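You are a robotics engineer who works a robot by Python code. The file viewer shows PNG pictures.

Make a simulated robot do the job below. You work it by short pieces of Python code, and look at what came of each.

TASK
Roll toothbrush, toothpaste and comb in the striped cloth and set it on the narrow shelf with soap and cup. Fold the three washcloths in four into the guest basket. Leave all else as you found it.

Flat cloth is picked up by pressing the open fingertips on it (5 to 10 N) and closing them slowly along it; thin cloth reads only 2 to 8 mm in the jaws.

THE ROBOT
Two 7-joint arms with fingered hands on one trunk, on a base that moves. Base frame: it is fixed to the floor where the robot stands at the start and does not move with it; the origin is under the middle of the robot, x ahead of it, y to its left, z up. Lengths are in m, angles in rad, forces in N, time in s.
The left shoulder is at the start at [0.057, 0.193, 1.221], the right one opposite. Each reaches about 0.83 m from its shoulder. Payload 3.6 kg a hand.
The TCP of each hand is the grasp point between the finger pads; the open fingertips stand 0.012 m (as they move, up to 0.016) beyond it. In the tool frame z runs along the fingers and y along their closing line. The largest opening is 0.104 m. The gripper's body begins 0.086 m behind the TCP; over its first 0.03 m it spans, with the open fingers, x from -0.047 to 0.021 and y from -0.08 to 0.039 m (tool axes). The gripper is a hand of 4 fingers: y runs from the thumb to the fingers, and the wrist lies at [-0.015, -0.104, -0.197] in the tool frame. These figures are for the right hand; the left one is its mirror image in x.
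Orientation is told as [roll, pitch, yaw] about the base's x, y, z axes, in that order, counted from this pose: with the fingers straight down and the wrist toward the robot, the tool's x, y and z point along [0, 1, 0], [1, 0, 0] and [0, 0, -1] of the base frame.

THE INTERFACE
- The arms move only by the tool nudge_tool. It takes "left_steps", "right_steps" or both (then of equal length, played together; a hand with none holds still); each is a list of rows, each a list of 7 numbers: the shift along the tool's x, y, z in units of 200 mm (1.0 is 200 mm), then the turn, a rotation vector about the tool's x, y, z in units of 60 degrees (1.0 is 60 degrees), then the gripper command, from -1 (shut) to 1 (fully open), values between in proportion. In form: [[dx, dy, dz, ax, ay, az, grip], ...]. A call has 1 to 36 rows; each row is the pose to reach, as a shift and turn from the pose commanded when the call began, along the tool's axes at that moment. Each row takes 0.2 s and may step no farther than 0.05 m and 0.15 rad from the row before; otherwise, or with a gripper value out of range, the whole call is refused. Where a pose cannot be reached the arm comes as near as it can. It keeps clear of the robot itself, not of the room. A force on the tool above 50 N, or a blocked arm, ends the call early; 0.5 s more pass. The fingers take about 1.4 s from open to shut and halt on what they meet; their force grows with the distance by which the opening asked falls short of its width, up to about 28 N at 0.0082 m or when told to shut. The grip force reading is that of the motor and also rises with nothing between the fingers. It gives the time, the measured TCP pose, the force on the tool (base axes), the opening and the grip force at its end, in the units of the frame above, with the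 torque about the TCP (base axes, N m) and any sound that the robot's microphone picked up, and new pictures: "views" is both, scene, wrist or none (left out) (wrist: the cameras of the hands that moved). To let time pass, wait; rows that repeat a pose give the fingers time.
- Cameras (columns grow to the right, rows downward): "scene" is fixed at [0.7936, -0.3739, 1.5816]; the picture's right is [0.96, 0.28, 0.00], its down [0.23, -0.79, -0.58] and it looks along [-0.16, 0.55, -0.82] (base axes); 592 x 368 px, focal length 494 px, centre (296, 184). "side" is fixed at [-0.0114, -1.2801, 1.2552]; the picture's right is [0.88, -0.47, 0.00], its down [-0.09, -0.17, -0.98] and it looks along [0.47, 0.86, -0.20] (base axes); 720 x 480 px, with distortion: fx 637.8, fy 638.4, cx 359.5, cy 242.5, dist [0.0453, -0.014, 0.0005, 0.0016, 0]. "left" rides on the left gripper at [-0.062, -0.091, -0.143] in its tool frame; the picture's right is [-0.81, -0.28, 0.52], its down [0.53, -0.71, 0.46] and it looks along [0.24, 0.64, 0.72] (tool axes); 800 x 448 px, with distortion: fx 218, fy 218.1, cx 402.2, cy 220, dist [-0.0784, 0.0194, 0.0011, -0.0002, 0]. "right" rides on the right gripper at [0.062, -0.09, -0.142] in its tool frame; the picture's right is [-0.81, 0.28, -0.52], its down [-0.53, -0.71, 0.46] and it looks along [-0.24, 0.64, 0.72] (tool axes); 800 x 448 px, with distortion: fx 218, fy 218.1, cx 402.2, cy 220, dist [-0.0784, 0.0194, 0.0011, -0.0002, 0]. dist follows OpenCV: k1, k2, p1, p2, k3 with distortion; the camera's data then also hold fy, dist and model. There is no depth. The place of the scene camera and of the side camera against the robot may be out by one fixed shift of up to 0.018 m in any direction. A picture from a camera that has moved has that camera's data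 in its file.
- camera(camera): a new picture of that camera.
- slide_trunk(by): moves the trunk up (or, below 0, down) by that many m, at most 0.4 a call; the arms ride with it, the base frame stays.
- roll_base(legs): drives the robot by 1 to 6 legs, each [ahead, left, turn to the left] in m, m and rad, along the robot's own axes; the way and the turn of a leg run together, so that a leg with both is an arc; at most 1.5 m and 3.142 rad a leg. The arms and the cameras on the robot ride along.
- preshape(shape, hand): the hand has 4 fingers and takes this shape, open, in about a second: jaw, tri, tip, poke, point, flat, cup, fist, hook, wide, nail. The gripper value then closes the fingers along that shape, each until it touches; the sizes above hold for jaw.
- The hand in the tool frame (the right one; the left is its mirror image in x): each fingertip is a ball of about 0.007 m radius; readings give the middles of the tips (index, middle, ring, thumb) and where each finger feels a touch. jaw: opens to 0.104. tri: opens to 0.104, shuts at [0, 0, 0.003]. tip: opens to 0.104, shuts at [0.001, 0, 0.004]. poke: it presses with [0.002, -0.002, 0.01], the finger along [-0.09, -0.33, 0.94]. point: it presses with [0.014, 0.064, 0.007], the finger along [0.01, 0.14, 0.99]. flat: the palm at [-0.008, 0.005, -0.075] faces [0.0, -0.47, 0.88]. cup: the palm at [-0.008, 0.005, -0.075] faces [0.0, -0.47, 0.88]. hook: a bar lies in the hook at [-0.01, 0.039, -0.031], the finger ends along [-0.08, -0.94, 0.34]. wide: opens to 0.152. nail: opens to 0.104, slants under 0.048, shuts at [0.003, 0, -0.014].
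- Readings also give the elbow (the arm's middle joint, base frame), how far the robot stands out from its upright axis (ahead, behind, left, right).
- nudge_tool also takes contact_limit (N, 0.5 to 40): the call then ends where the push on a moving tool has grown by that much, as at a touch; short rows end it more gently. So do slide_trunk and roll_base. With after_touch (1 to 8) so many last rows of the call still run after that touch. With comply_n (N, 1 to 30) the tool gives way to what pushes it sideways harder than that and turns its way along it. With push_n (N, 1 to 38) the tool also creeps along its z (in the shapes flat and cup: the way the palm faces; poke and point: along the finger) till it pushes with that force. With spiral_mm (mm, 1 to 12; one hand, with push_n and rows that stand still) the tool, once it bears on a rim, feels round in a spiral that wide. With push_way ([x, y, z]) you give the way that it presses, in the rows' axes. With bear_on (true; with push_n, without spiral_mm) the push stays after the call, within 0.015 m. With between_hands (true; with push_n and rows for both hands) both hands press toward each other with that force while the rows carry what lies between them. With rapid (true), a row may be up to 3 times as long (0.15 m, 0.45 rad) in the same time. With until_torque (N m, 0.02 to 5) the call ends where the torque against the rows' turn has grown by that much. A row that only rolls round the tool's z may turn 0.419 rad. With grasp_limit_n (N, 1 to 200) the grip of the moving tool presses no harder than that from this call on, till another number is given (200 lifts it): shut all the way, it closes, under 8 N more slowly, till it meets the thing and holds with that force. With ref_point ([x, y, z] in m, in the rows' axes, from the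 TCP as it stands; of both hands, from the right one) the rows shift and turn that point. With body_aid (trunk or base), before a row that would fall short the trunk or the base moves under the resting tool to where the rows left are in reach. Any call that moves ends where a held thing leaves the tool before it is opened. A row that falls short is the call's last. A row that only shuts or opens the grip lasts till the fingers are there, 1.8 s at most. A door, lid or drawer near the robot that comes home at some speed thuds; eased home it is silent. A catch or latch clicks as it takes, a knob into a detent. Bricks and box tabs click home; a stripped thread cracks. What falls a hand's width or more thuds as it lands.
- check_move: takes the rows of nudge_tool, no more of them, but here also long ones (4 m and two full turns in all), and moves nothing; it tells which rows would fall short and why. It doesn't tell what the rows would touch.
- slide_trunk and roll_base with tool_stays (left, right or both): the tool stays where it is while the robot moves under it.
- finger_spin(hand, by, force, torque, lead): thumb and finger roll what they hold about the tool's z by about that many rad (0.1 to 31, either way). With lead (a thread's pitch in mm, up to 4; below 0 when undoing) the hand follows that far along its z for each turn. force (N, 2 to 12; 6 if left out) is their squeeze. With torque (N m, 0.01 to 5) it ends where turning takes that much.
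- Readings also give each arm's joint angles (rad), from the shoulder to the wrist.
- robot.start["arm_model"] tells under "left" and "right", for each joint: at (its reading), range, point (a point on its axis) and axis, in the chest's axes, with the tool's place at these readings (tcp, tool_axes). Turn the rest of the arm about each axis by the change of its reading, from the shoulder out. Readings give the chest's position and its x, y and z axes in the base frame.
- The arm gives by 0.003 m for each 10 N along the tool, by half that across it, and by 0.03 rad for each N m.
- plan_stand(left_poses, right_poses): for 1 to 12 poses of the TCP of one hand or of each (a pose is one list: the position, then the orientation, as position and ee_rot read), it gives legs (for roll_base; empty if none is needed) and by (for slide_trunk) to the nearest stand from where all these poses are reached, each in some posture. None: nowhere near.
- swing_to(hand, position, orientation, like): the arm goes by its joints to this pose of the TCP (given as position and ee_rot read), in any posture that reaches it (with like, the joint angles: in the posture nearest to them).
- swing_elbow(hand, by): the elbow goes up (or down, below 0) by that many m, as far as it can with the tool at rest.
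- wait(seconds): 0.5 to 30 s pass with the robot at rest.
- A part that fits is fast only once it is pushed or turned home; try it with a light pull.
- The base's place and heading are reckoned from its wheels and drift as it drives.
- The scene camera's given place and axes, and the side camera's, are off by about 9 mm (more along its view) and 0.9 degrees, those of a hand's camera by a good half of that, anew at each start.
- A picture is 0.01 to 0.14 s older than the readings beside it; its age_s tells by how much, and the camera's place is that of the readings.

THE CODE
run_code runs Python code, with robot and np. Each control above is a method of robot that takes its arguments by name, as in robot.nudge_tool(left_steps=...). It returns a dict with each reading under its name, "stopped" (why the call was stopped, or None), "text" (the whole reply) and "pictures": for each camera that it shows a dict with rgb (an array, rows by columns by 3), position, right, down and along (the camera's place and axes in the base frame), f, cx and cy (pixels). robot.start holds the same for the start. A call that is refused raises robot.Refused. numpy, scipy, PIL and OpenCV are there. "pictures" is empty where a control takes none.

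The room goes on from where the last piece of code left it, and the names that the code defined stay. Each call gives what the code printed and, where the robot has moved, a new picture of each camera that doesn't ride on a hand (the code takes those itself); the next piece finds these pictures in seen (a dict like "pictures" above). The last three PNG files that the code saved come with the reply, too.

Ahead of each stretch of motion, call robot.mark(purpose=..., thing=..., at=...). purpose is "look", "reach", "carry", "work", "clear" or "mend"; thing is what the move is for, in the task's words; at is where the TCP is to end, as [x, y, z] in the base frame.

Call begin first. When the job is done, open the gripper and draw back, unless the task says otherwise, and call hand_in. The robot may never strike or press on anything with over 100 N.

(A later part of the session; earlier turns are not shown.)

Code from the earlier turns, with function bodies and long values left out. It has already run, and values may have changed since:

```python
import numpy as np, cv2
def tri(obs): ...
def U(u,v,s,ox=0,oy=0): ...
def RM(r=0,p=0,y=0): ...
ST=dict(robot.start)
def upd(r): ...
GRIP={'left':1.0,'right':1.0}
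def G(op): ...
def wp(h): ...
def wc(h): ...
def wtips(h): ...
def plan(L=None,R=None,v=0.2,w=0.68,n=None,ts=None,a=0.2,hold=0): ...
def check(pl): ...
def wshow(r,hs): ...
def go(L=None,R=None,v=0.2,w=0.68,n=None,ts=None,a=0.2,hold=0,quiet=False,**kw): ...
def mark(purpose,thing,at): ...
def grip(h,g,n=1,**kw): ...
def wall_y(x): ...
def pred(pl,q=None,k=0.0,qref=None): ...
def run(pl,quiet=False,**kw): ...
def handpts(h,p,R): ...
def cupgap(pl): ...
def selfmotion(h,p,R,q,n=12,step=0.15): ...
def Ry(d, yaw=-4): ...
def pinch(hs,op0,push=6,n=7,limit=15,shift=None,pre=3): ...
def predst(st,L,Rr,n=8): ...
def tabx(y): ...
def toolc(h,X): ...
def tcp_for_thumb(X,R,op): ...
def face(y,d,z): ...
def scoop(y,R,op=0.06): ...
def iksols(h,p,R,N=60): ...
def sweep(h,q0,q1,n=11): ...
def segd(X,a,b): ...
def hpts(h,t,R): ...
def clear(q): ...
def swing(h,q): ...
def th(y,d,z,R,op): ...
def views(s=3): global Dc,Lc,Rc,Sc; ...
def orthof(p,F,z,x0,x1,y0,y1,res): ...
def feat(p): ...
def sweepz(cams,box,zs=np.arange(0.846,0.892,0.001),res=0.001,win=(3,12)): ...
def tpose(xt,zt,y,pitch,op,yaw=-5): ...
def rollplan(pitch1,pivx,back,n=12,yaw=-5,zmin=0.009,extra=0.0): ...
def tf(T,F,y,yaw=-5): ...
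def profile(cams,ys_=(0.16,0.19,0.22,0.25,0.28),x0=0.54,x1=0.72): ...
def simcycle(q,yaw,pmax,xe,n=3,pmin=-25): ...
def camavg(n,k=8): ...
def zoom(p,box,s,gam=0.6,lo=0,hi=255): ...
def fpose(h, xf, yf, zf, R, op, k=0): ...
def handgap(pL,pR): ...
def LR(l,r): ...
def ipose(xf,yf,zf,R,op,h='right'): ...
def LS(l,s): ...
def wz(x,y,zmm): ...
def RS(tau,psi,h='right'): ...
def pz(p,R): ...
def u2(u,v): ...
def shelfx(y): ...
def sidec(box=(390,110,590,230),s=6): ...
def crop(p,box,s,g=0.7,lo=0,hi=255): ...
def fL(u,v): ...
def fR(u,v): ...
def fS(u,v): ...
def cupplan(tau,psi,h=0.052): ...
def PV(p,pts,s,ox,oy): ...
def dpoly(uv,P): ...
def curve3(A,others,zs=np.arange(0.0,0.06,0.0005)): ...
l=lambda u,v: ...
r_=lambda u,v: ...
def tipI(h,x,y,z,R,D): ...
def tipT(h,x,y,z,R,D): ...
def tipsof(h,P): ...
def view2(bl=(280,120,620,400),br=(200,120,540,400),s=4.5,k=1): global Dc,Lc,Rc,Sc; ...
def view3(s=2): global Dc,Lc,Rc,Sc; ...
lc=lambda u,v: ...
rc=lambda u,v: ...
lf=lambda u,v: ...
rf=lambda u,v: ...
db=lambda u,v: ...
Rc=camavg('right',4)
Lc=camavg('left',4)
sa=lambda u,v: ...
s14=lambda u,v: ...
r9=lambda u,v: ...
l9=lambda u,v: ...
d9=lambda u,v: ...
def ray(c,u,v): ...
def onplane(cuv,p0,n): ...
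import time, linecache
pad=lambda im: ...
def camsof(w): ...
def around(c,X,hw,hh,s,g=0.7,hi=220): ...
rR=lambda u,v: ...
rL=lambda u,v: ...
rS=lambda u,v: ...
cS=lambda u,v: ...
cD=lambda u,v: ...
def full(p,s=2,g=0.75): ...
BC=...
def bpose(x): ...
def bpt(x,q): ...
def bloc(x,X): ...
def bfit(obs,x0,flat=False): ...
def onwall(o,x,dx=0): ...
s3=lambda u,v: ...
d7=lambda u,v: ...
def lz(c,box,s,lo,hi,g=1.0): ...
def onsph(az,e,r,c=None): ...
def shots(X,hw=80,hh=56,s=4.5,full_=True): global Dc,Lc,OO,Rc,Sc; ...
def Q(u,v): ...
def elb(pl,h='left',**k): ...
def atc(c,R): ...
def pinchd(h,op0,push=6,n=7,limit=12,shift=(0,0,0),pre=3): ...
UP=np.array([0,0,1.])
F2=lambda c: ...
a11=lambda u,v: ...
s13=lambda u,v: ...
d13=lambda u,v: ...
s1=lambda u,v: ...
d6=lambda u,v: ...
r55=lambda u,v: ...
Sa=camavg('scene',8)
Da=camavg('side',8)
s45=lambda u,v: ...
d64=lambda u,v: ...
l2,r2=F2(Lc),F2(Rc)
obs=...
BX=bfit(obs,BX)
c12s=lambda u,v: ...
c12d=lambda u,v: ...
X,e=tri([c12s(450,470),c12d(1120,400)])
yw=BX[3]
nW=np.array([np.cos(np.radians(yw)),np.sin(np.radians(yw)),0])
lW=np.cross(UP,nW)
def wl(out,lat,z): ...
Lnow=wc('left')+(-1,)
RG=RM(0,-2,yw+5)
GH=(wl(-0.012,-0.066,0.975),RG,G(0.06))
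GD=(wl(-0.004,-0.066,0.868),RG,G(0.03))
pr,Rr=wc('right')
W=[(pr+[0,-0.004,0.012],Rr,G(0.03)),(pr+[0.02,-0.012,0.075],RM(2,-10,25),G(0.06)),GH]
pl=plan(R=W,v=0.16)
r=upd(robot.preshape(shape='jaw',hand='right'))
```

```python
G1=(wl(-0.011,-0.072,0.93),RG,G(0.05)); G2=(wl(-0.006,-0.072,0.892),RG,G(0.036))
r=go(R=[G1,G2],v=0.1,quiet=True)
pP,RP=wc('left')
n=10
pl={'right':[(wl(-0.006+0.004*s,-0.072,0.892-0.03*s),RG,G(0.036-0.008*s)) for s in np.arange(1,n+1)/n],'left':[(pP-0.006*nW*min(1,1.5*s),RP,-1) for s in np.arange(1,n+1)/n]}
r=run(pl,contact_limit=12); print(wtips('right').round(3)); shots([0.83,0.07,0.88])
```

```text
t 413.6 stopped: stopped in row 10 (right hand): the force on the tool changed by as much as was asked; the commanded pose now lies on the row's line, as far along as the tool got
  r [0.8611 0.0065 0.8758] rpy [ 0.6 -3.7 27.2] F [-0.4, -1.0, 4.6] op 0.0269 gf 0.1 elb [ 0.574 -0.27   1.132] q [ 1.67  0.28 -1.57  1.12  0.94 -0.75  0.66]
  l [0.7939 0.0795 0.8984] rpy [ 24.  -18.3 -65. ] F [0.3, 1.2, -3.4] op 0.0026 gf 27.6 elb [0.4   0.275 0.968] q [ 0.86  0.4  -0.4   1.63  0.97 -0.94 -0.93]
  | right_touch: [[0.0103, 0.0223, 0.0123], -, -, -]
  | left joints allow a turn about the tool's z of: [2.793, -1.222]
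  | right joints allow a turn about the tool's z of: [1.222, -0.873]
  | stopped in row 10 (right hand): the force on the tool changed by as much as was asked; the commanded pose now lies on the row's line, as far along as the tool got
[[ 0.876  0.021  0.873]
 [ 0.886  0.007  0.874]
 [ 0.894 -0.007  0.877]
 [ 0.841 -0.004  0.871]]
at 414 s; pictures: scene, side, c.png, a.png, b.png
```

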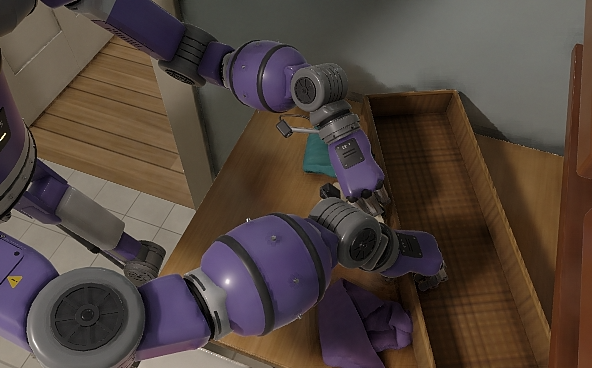

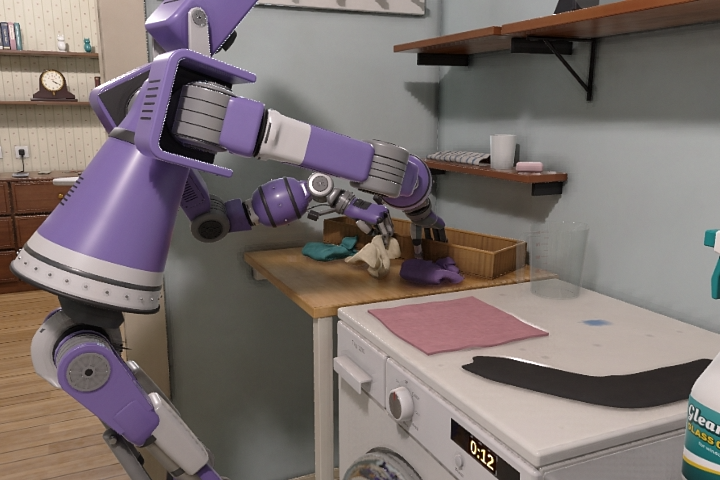

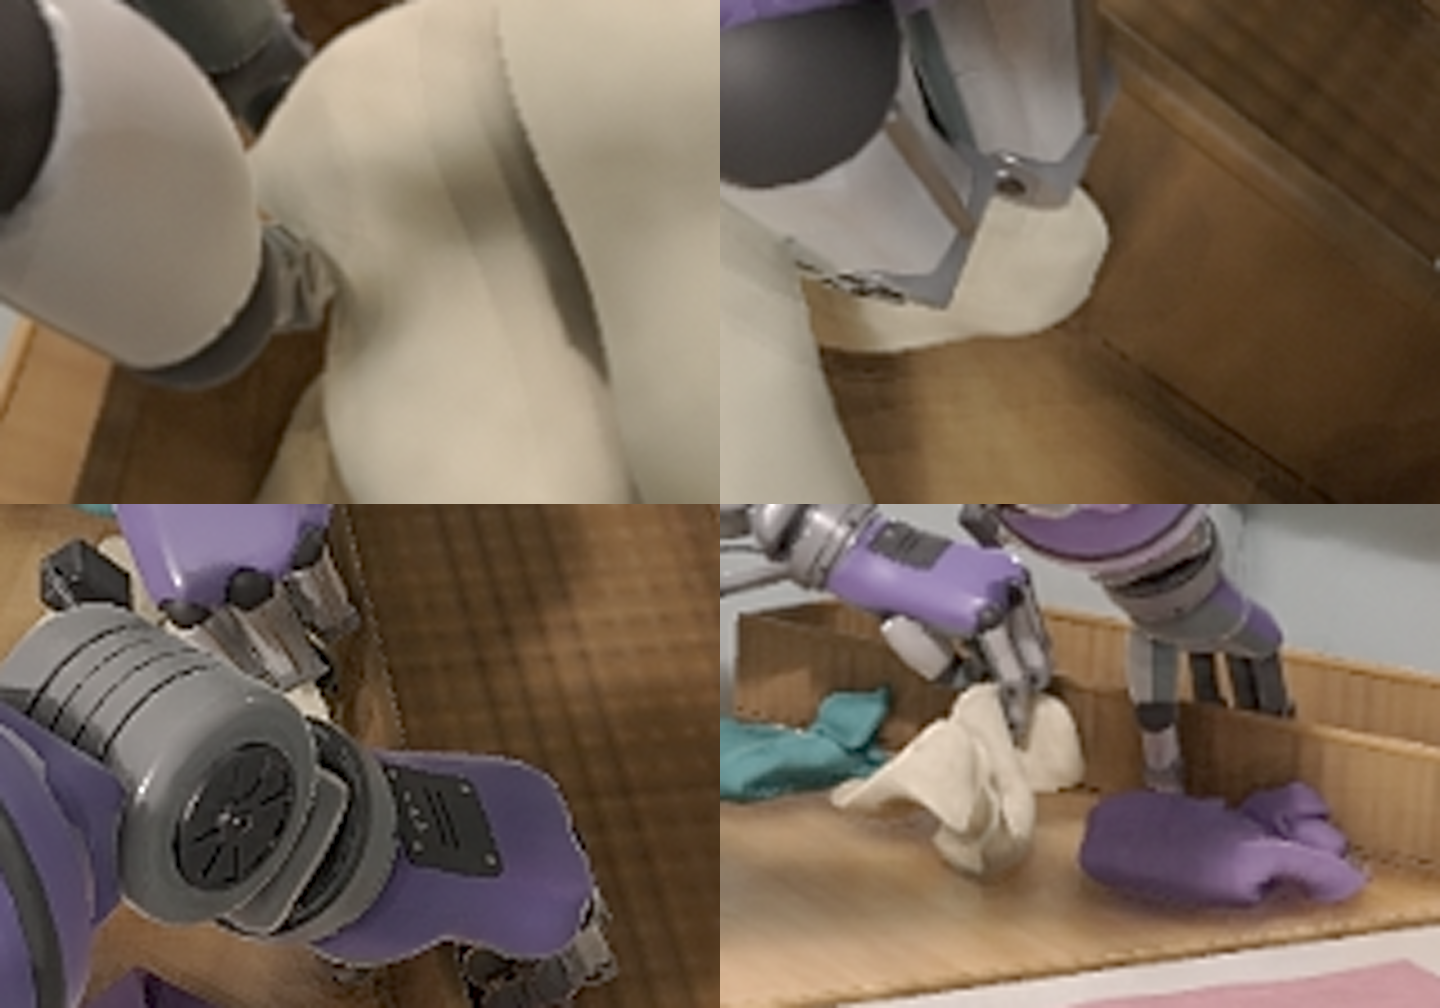

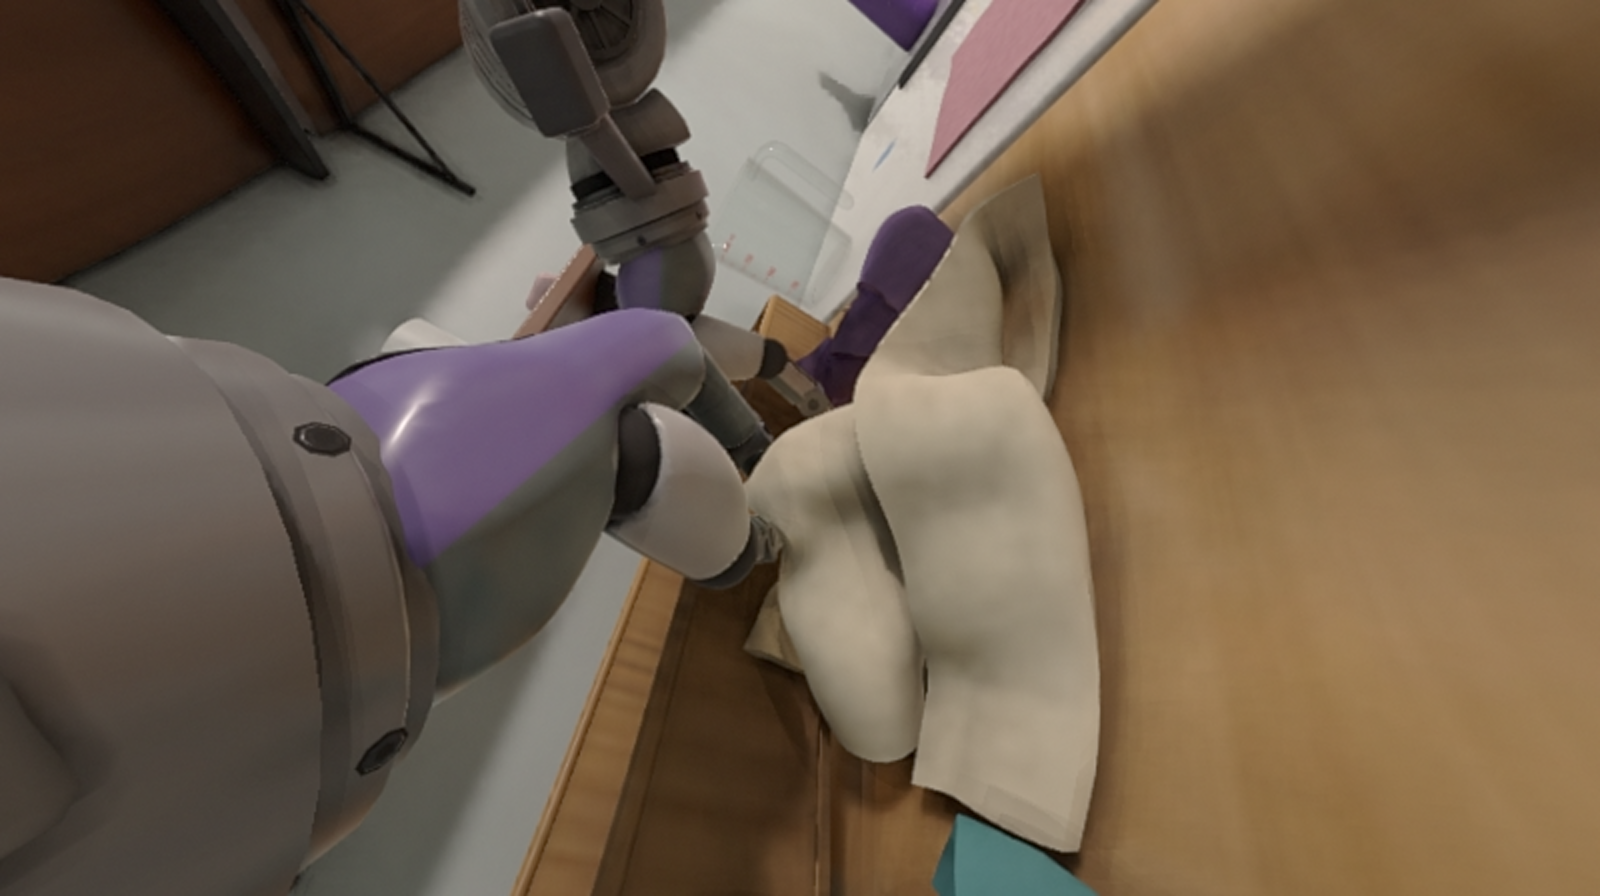

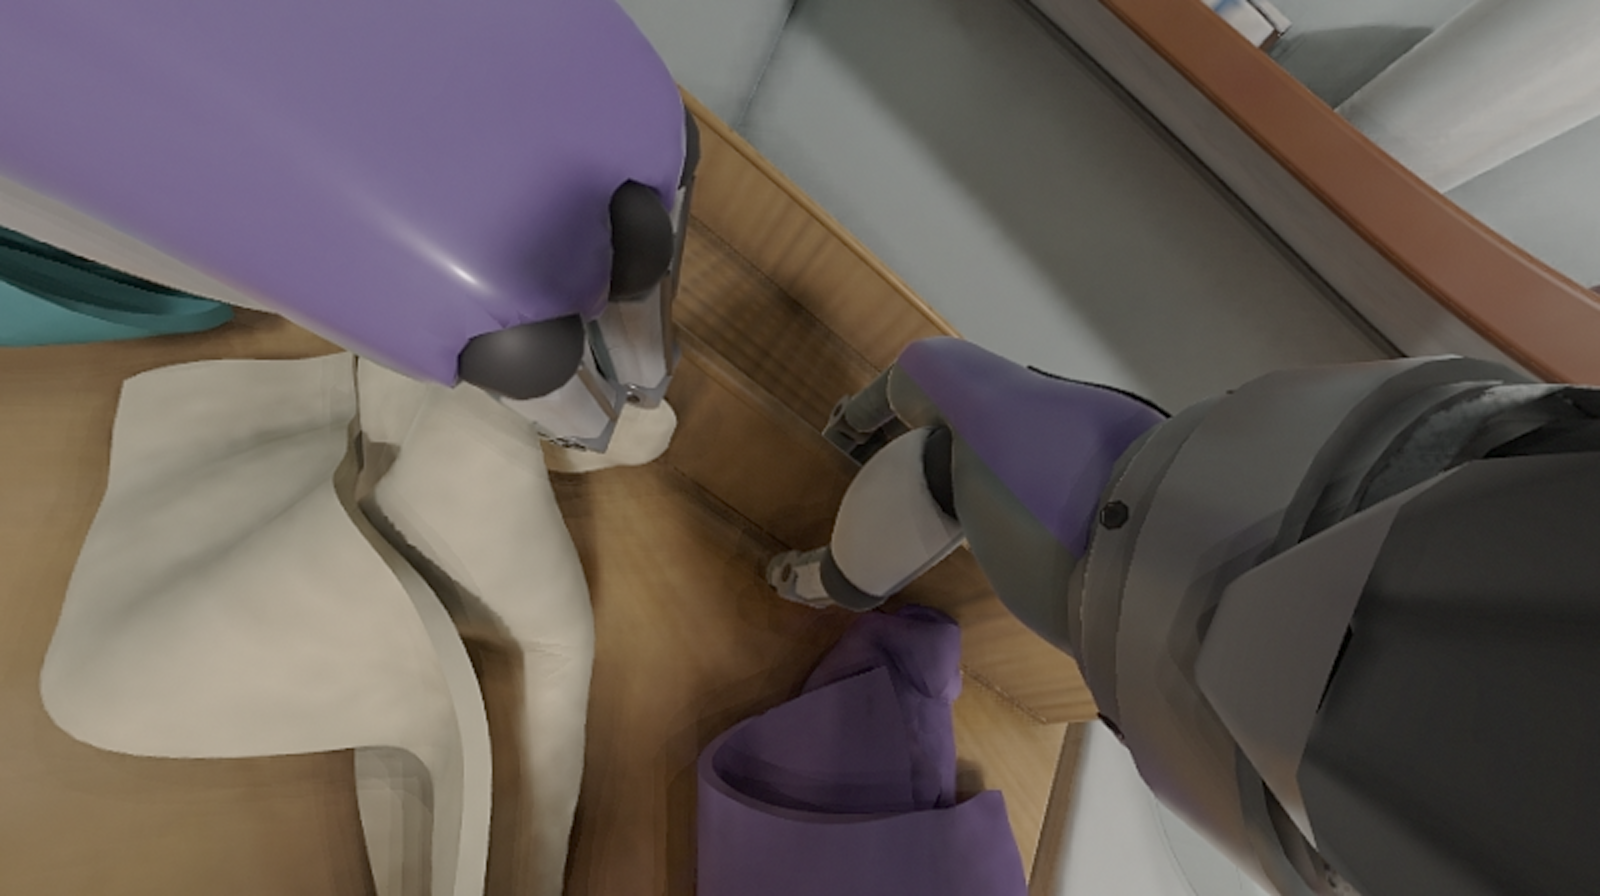

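```python
r=grip('right',-1,n=4,quiet=True); print(ST['right_opening'],ST['right_grasp_force'],ST['right_ft_force'],ST['left_ft_force'])
for i in range(3):
    pr,Rr=wc('right'); pP,RP=wc('left')
    r=go(R=[(pr-0.004*UP,Rr,-1)],L=[(pP+0.004*UP,RP,-1)],n=2,hold=2,quiet=True)
    print(i,r['stopped'],'L',wp('left')[0].round(4),ST['left_ft_force'],ST['left_opening'],'R',wp('right')[0].round(4),ST['right_ft_force'])
    if r['stopped'] or np.linalg.norm(ST['left_ft_force'])>18 or np.linalg.norm(ST['left_ft_force'])<1.5: break
shots([0.83,0.07,0.88])
```

```text
0.0009 27.7 [0.0, -1.6, 4.4] [0.9, 0.7, -1.7]
0 None L [0.7947 0.0794 0.899 ] [2.6, 1.3, -5.9] 0.0025 R [0.8609 0.0057 0.8752] [-2.0, -1.1, 12.0]
1 None L [0.7957 0.0803 0.9013] [3.2, 1.8, -11.0] 0.0027 R [0.8611 0.006  0.875 ] [-3.1, -3.6, 17.1]
2 None L [0.7938 0.0794 0.9052] [3.1, 0.5, -11.6] 0.0027 R [0.8612 0.0076 0.8728] [-3.1, -3.6, 23.4]
at 419 s; pictures: scene, side, c.png, a.png, b.png
```

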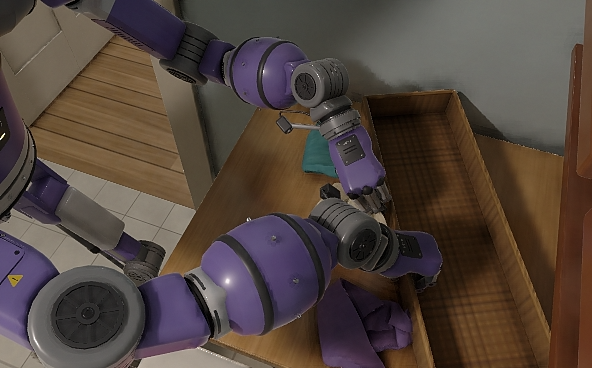

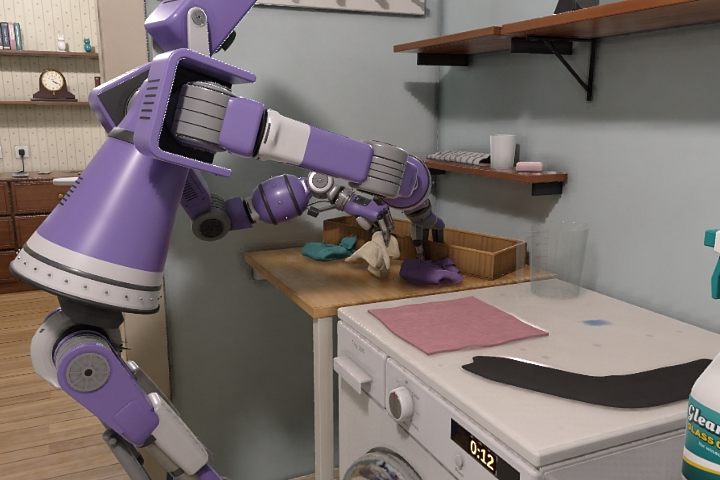

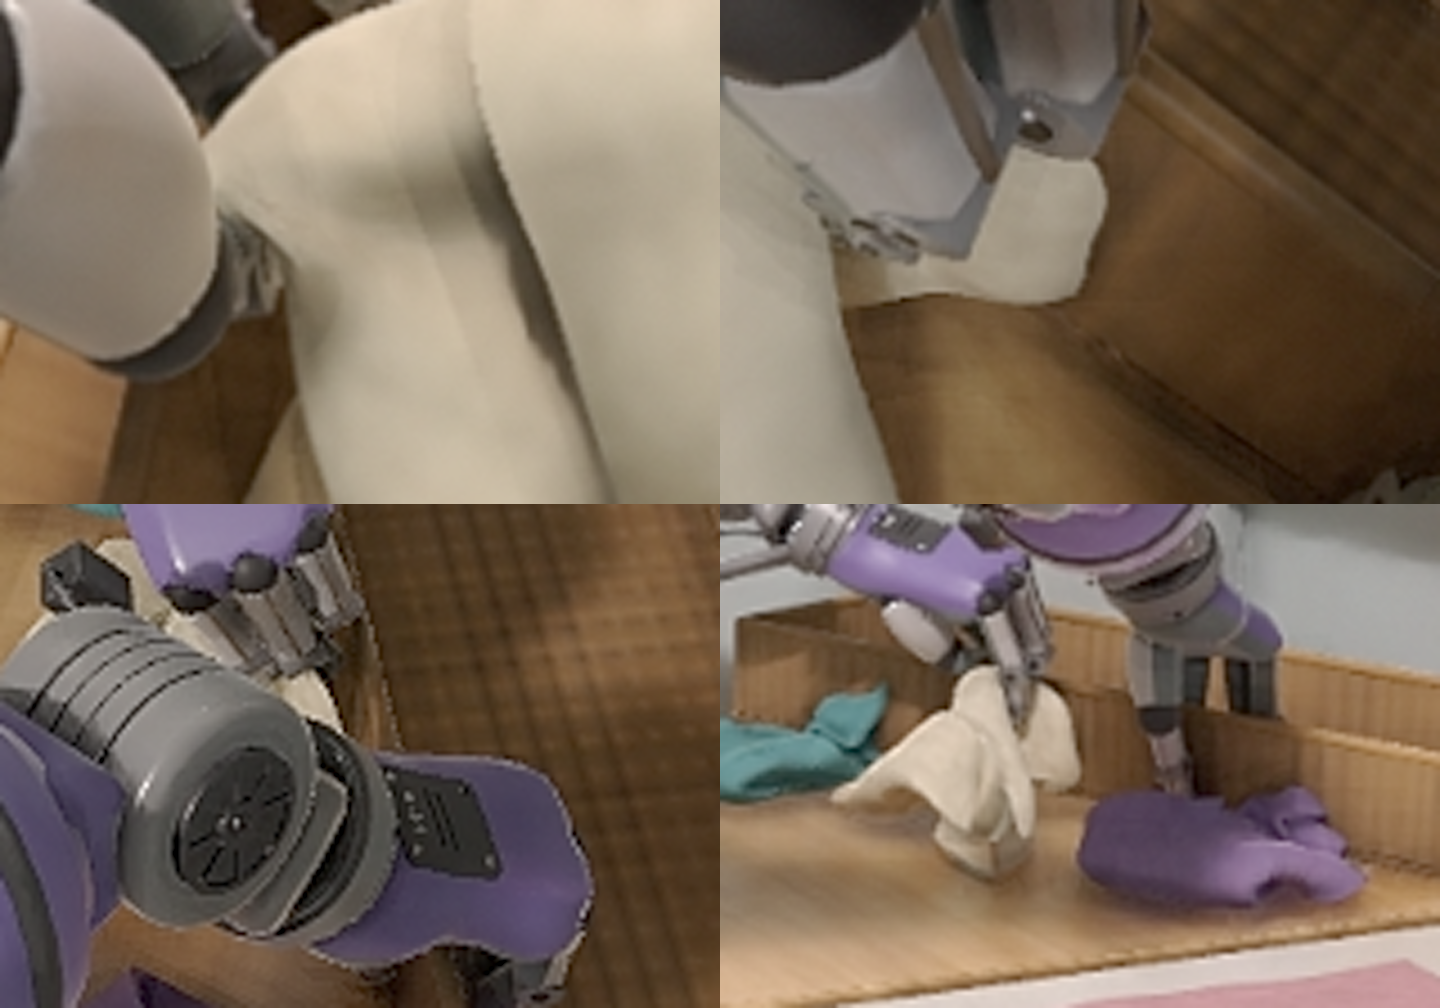

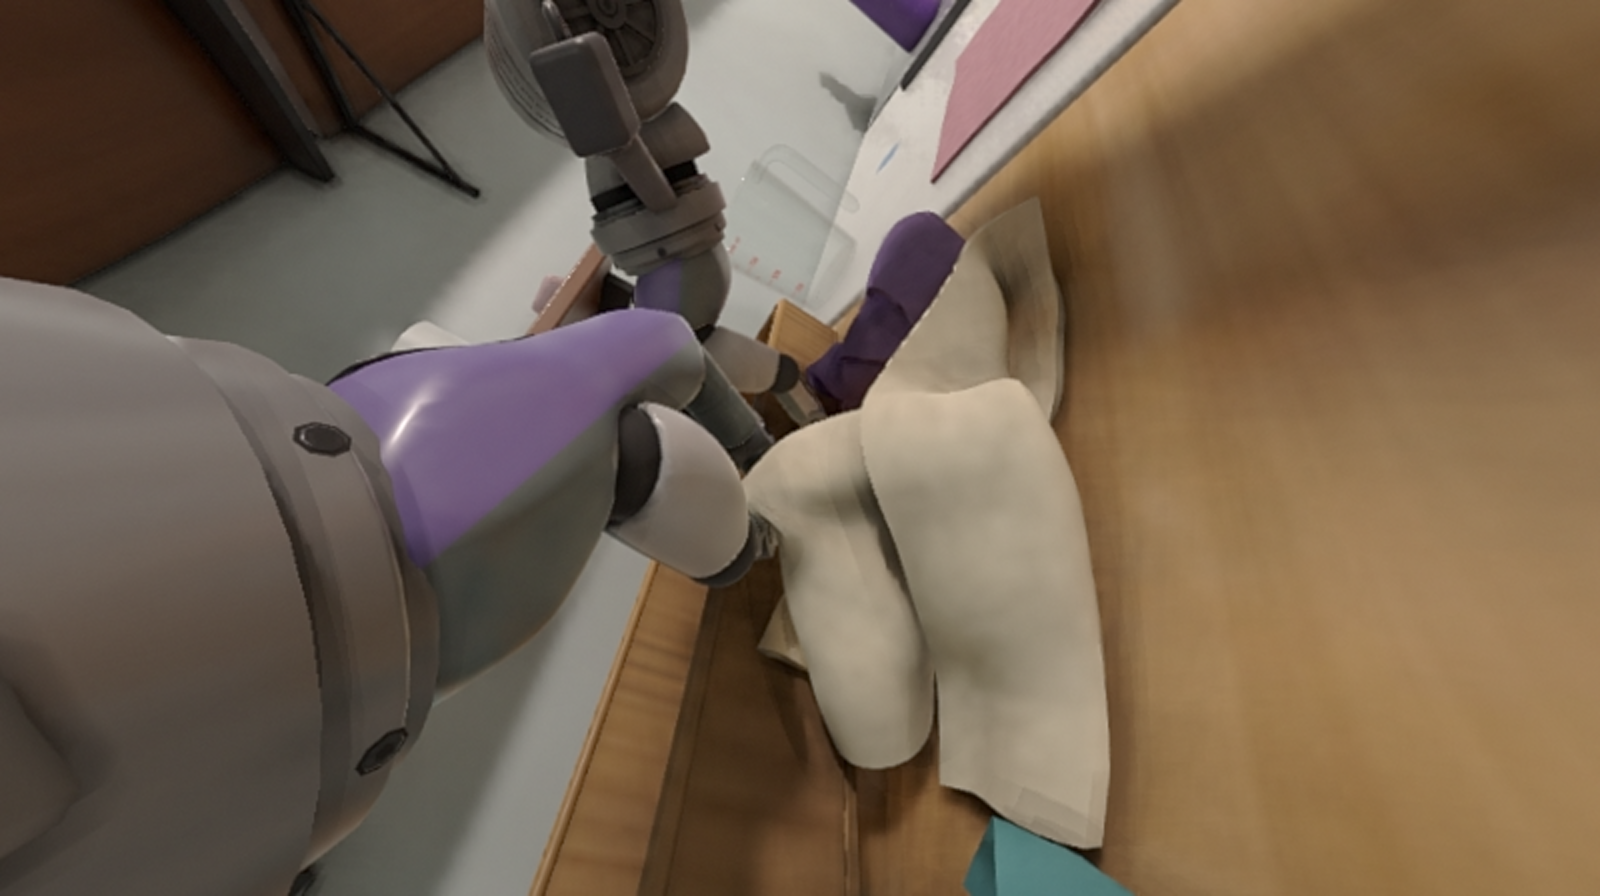

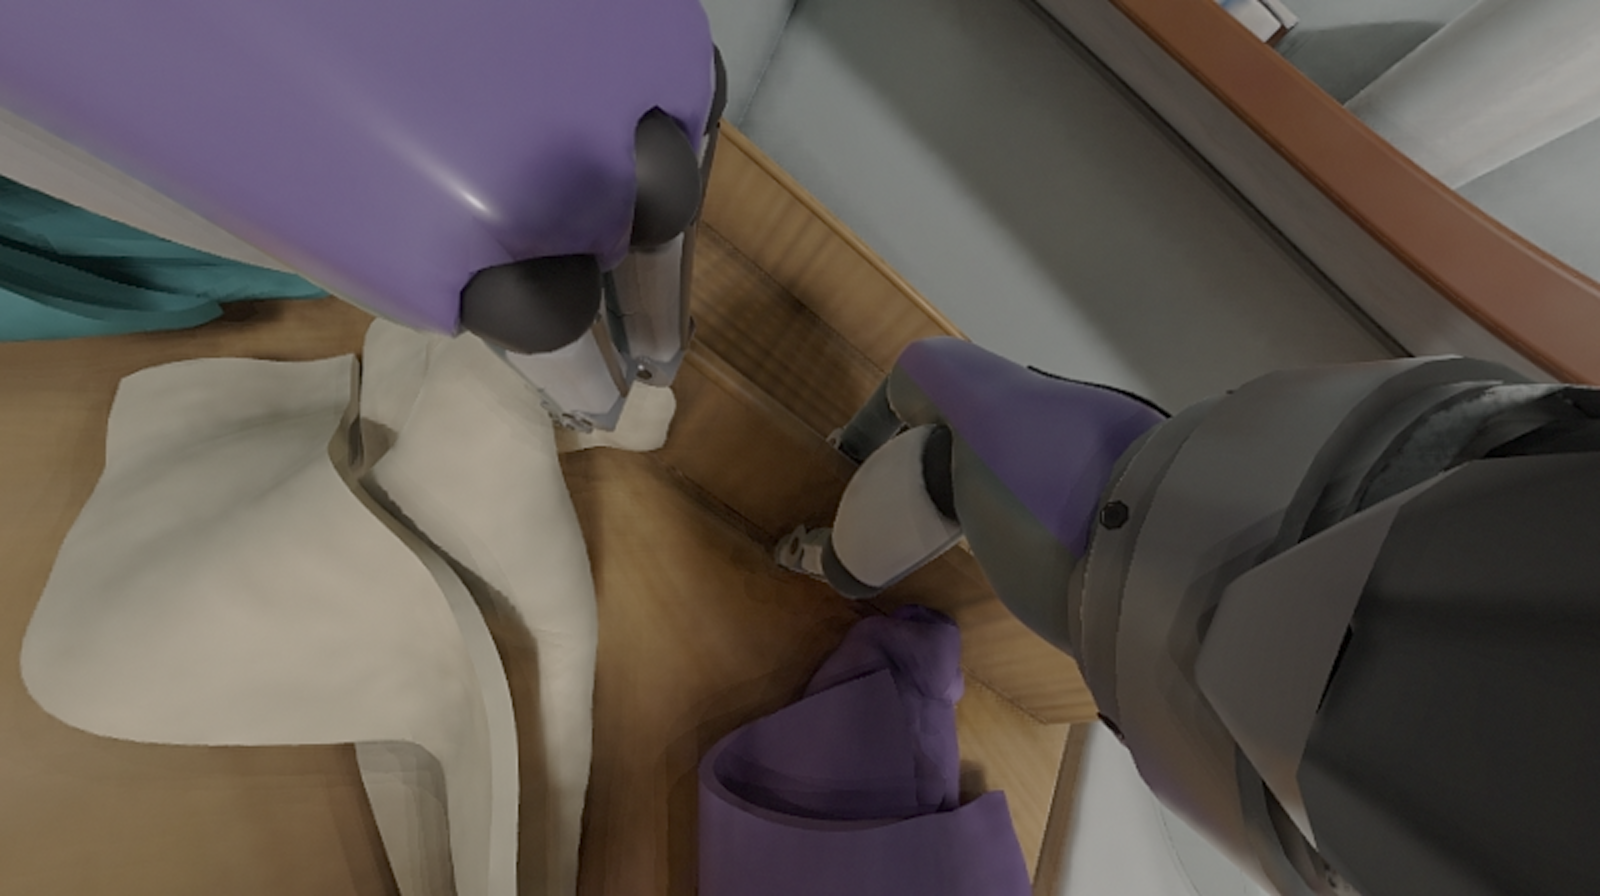

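```python
for i in range(3):
    pP,RP=wc('left')
    r=go(L=[(pP+0.005*UP,RP,-1)],n=2,hold=2,quiet=True)
    print(i,r['stopped'],'L',wp('left')[0].round(4),ST['left_ft_force'],ST['left_opening'],'R',wp('right')[0].round(4),ST['right_ft_force'])
    if r['stopped'] or np.linalg.norm(ST['left_ft_force'])>20 or np.linalg.norm(ST['left_ft_force'])<3: break
print(wtips('left').round(3)); shots([0.83,0.07,0.88])
```

```text
0 None L [0.7948 0.0789 0.9092] [4.3, 1.0, -13.8] 0.0026 R [0.8613 0.0077 0.8729] [-4.8, -3.8, 24.5]
1 None L [0.795  0.0797 0.916 ] [2.5, 1.3, -11.2] 0.0026 R [0.8614 0.0078 0.8729] [-3.2, -3.2, 23.5]
2 None L [0.7924 0.08   0.9257] [0.5, 0.9, -0.4] 0.0026 R [0.861  0.0064 0.8734] [0.1, -2.8, 19.6]
[[0.784 0.085 0.924]
 [0.768 0.09  0.979]
 [0.778 0.103 0.992]
 [0.805 0.084 0.938]]
at 423 s; pictures: scene, side, c.png, a.png, b.png
```

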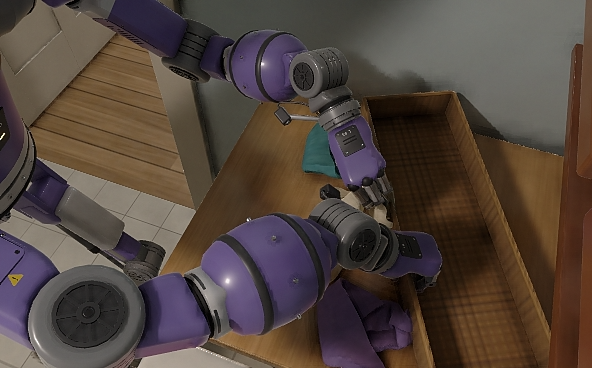

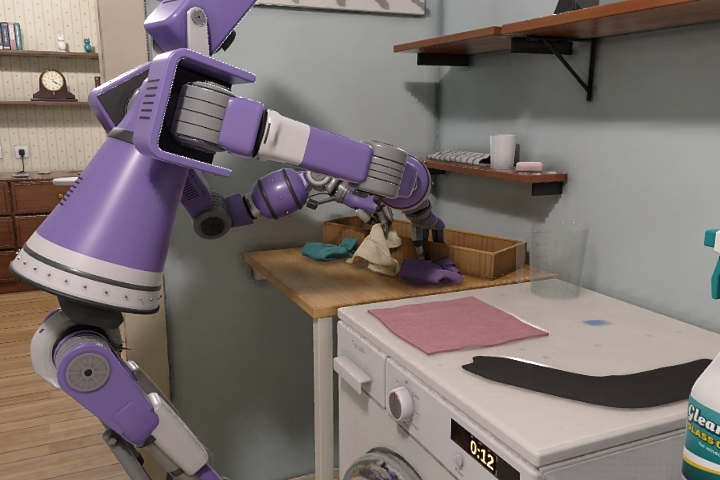

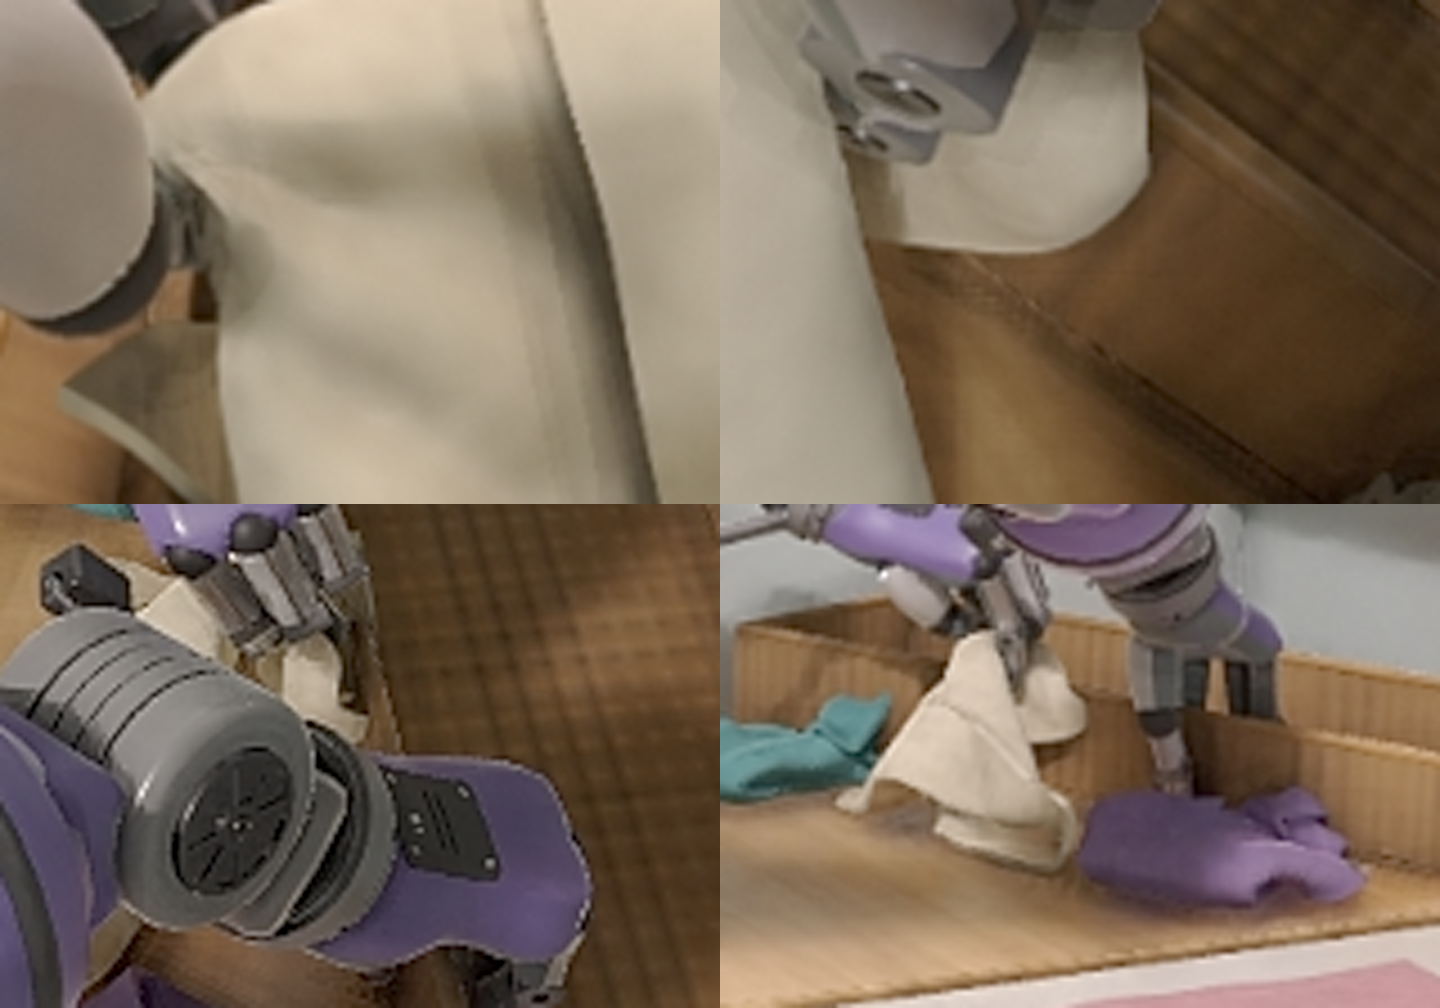

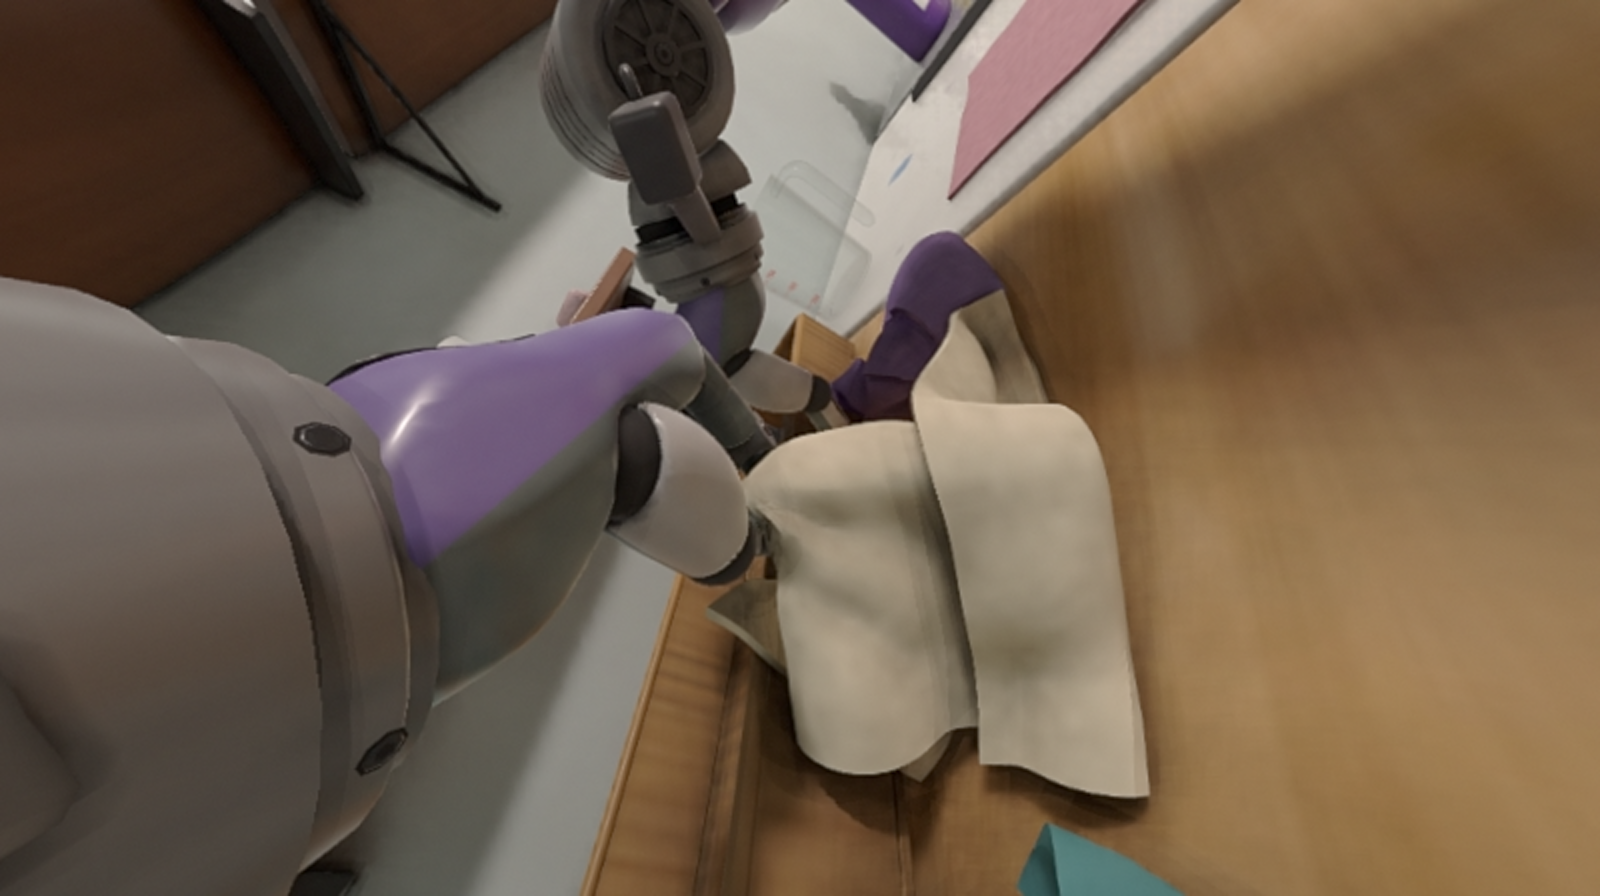

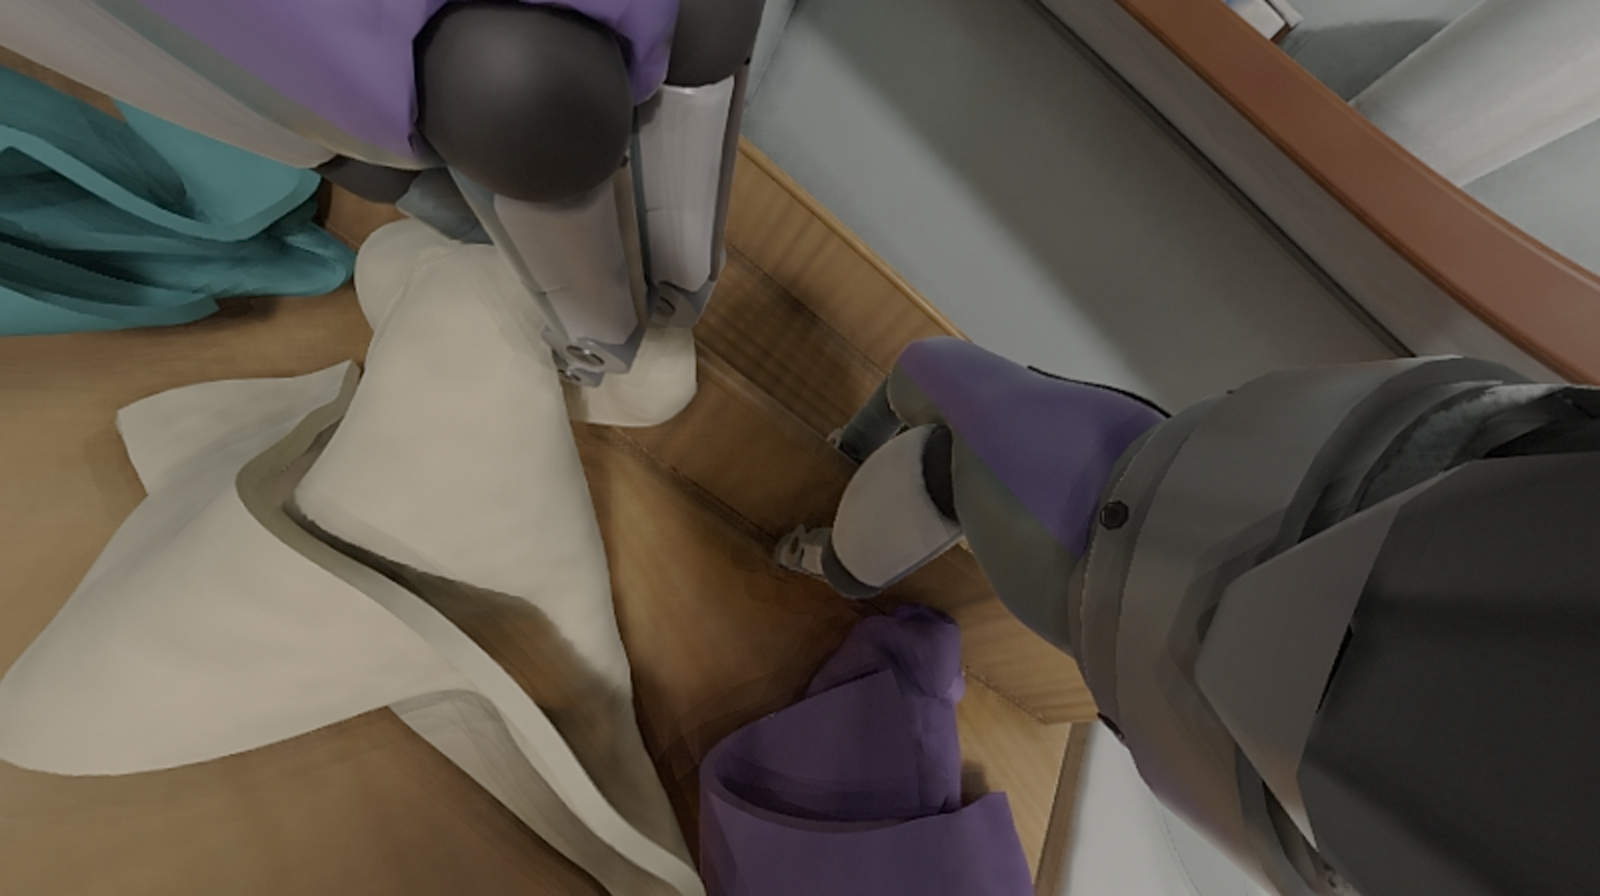

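```python
pP,RP=wc('left'); pr,Rr=wc('right'); print(pr,wp('right')[0])
W=[(pP+0.025*UP+0.014*lW+0.008*nW,RP,-1),(pP+0.075*UP+0.04*lW+0.018*nW,RM(22,-20,-60),-1)]
pl=plan(L=W,R=[(pr+0.009*UP,Rr,-1)],v=0.06); print(len(pl['left']),[round(float(handgap(a,b)),3) for a,b in zip(pl['left'],pl['right'])]); pred({'left':pl['left']})
mark('mend','draw the cream washcloth out of the basket wall',W[-1][0])
r=run(pl); time.sleep(0.5); shots([0.82,0.09,0.92])
```

```text
[0.86114724 0.00647968 0.8638    ] [0.86104777 0.00637915 0.8734    ]
10 [0.012, 0.016, 0.021, 0.023, 0.026, 0.031, 0.037, 0.045, 0.051, 0.053]
left end q [ 0.98  0.49 -0.29  1.78  1.01 -1.14 -0.71] err 0.0001 elbow end [0.418 0.309 1.002] min wall gap elbow 0.014 wrist 0.077 min elbow z 0.978
t 425.9 stopped: None
  l [0.7956 0.122  1.0003] rpy [ 22.1 -19.7 -60.1] F [0.3, -0.4, -0.3] op 0.0027 gf 27.9 elb [0.423 0.31  1.002] q [ 0.98  0.49 -0.3   1.78  1.01 -1.13 -0.71]
  r [0.8602 0.0064 0.8742] rpy [ 0.3 -3.3 27.3] F [1.1, 0.6, 5.6] op 0.0001 gf 28.2 elb [ 0.572 -0.268  1.127] q [ 1.67  0.28 -1.57  1.11  0.94 -0.75  0.65]
  | right_touch: [[0.0071, -0.0007, 0.0056], [-0.012, -0.0045, 0.0011], [-0.027, -0.0049, -0.0003], [-0.0001, -0.0084, 0.0029]]
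  | left joints allow a turn about the tool's z of: [2.967, -1.745]
  | right joints allow a turn about the tool's z of: [1.047, -0.698]
at 428 s; pictures: scene, side, c.png, a.png, b.png
```

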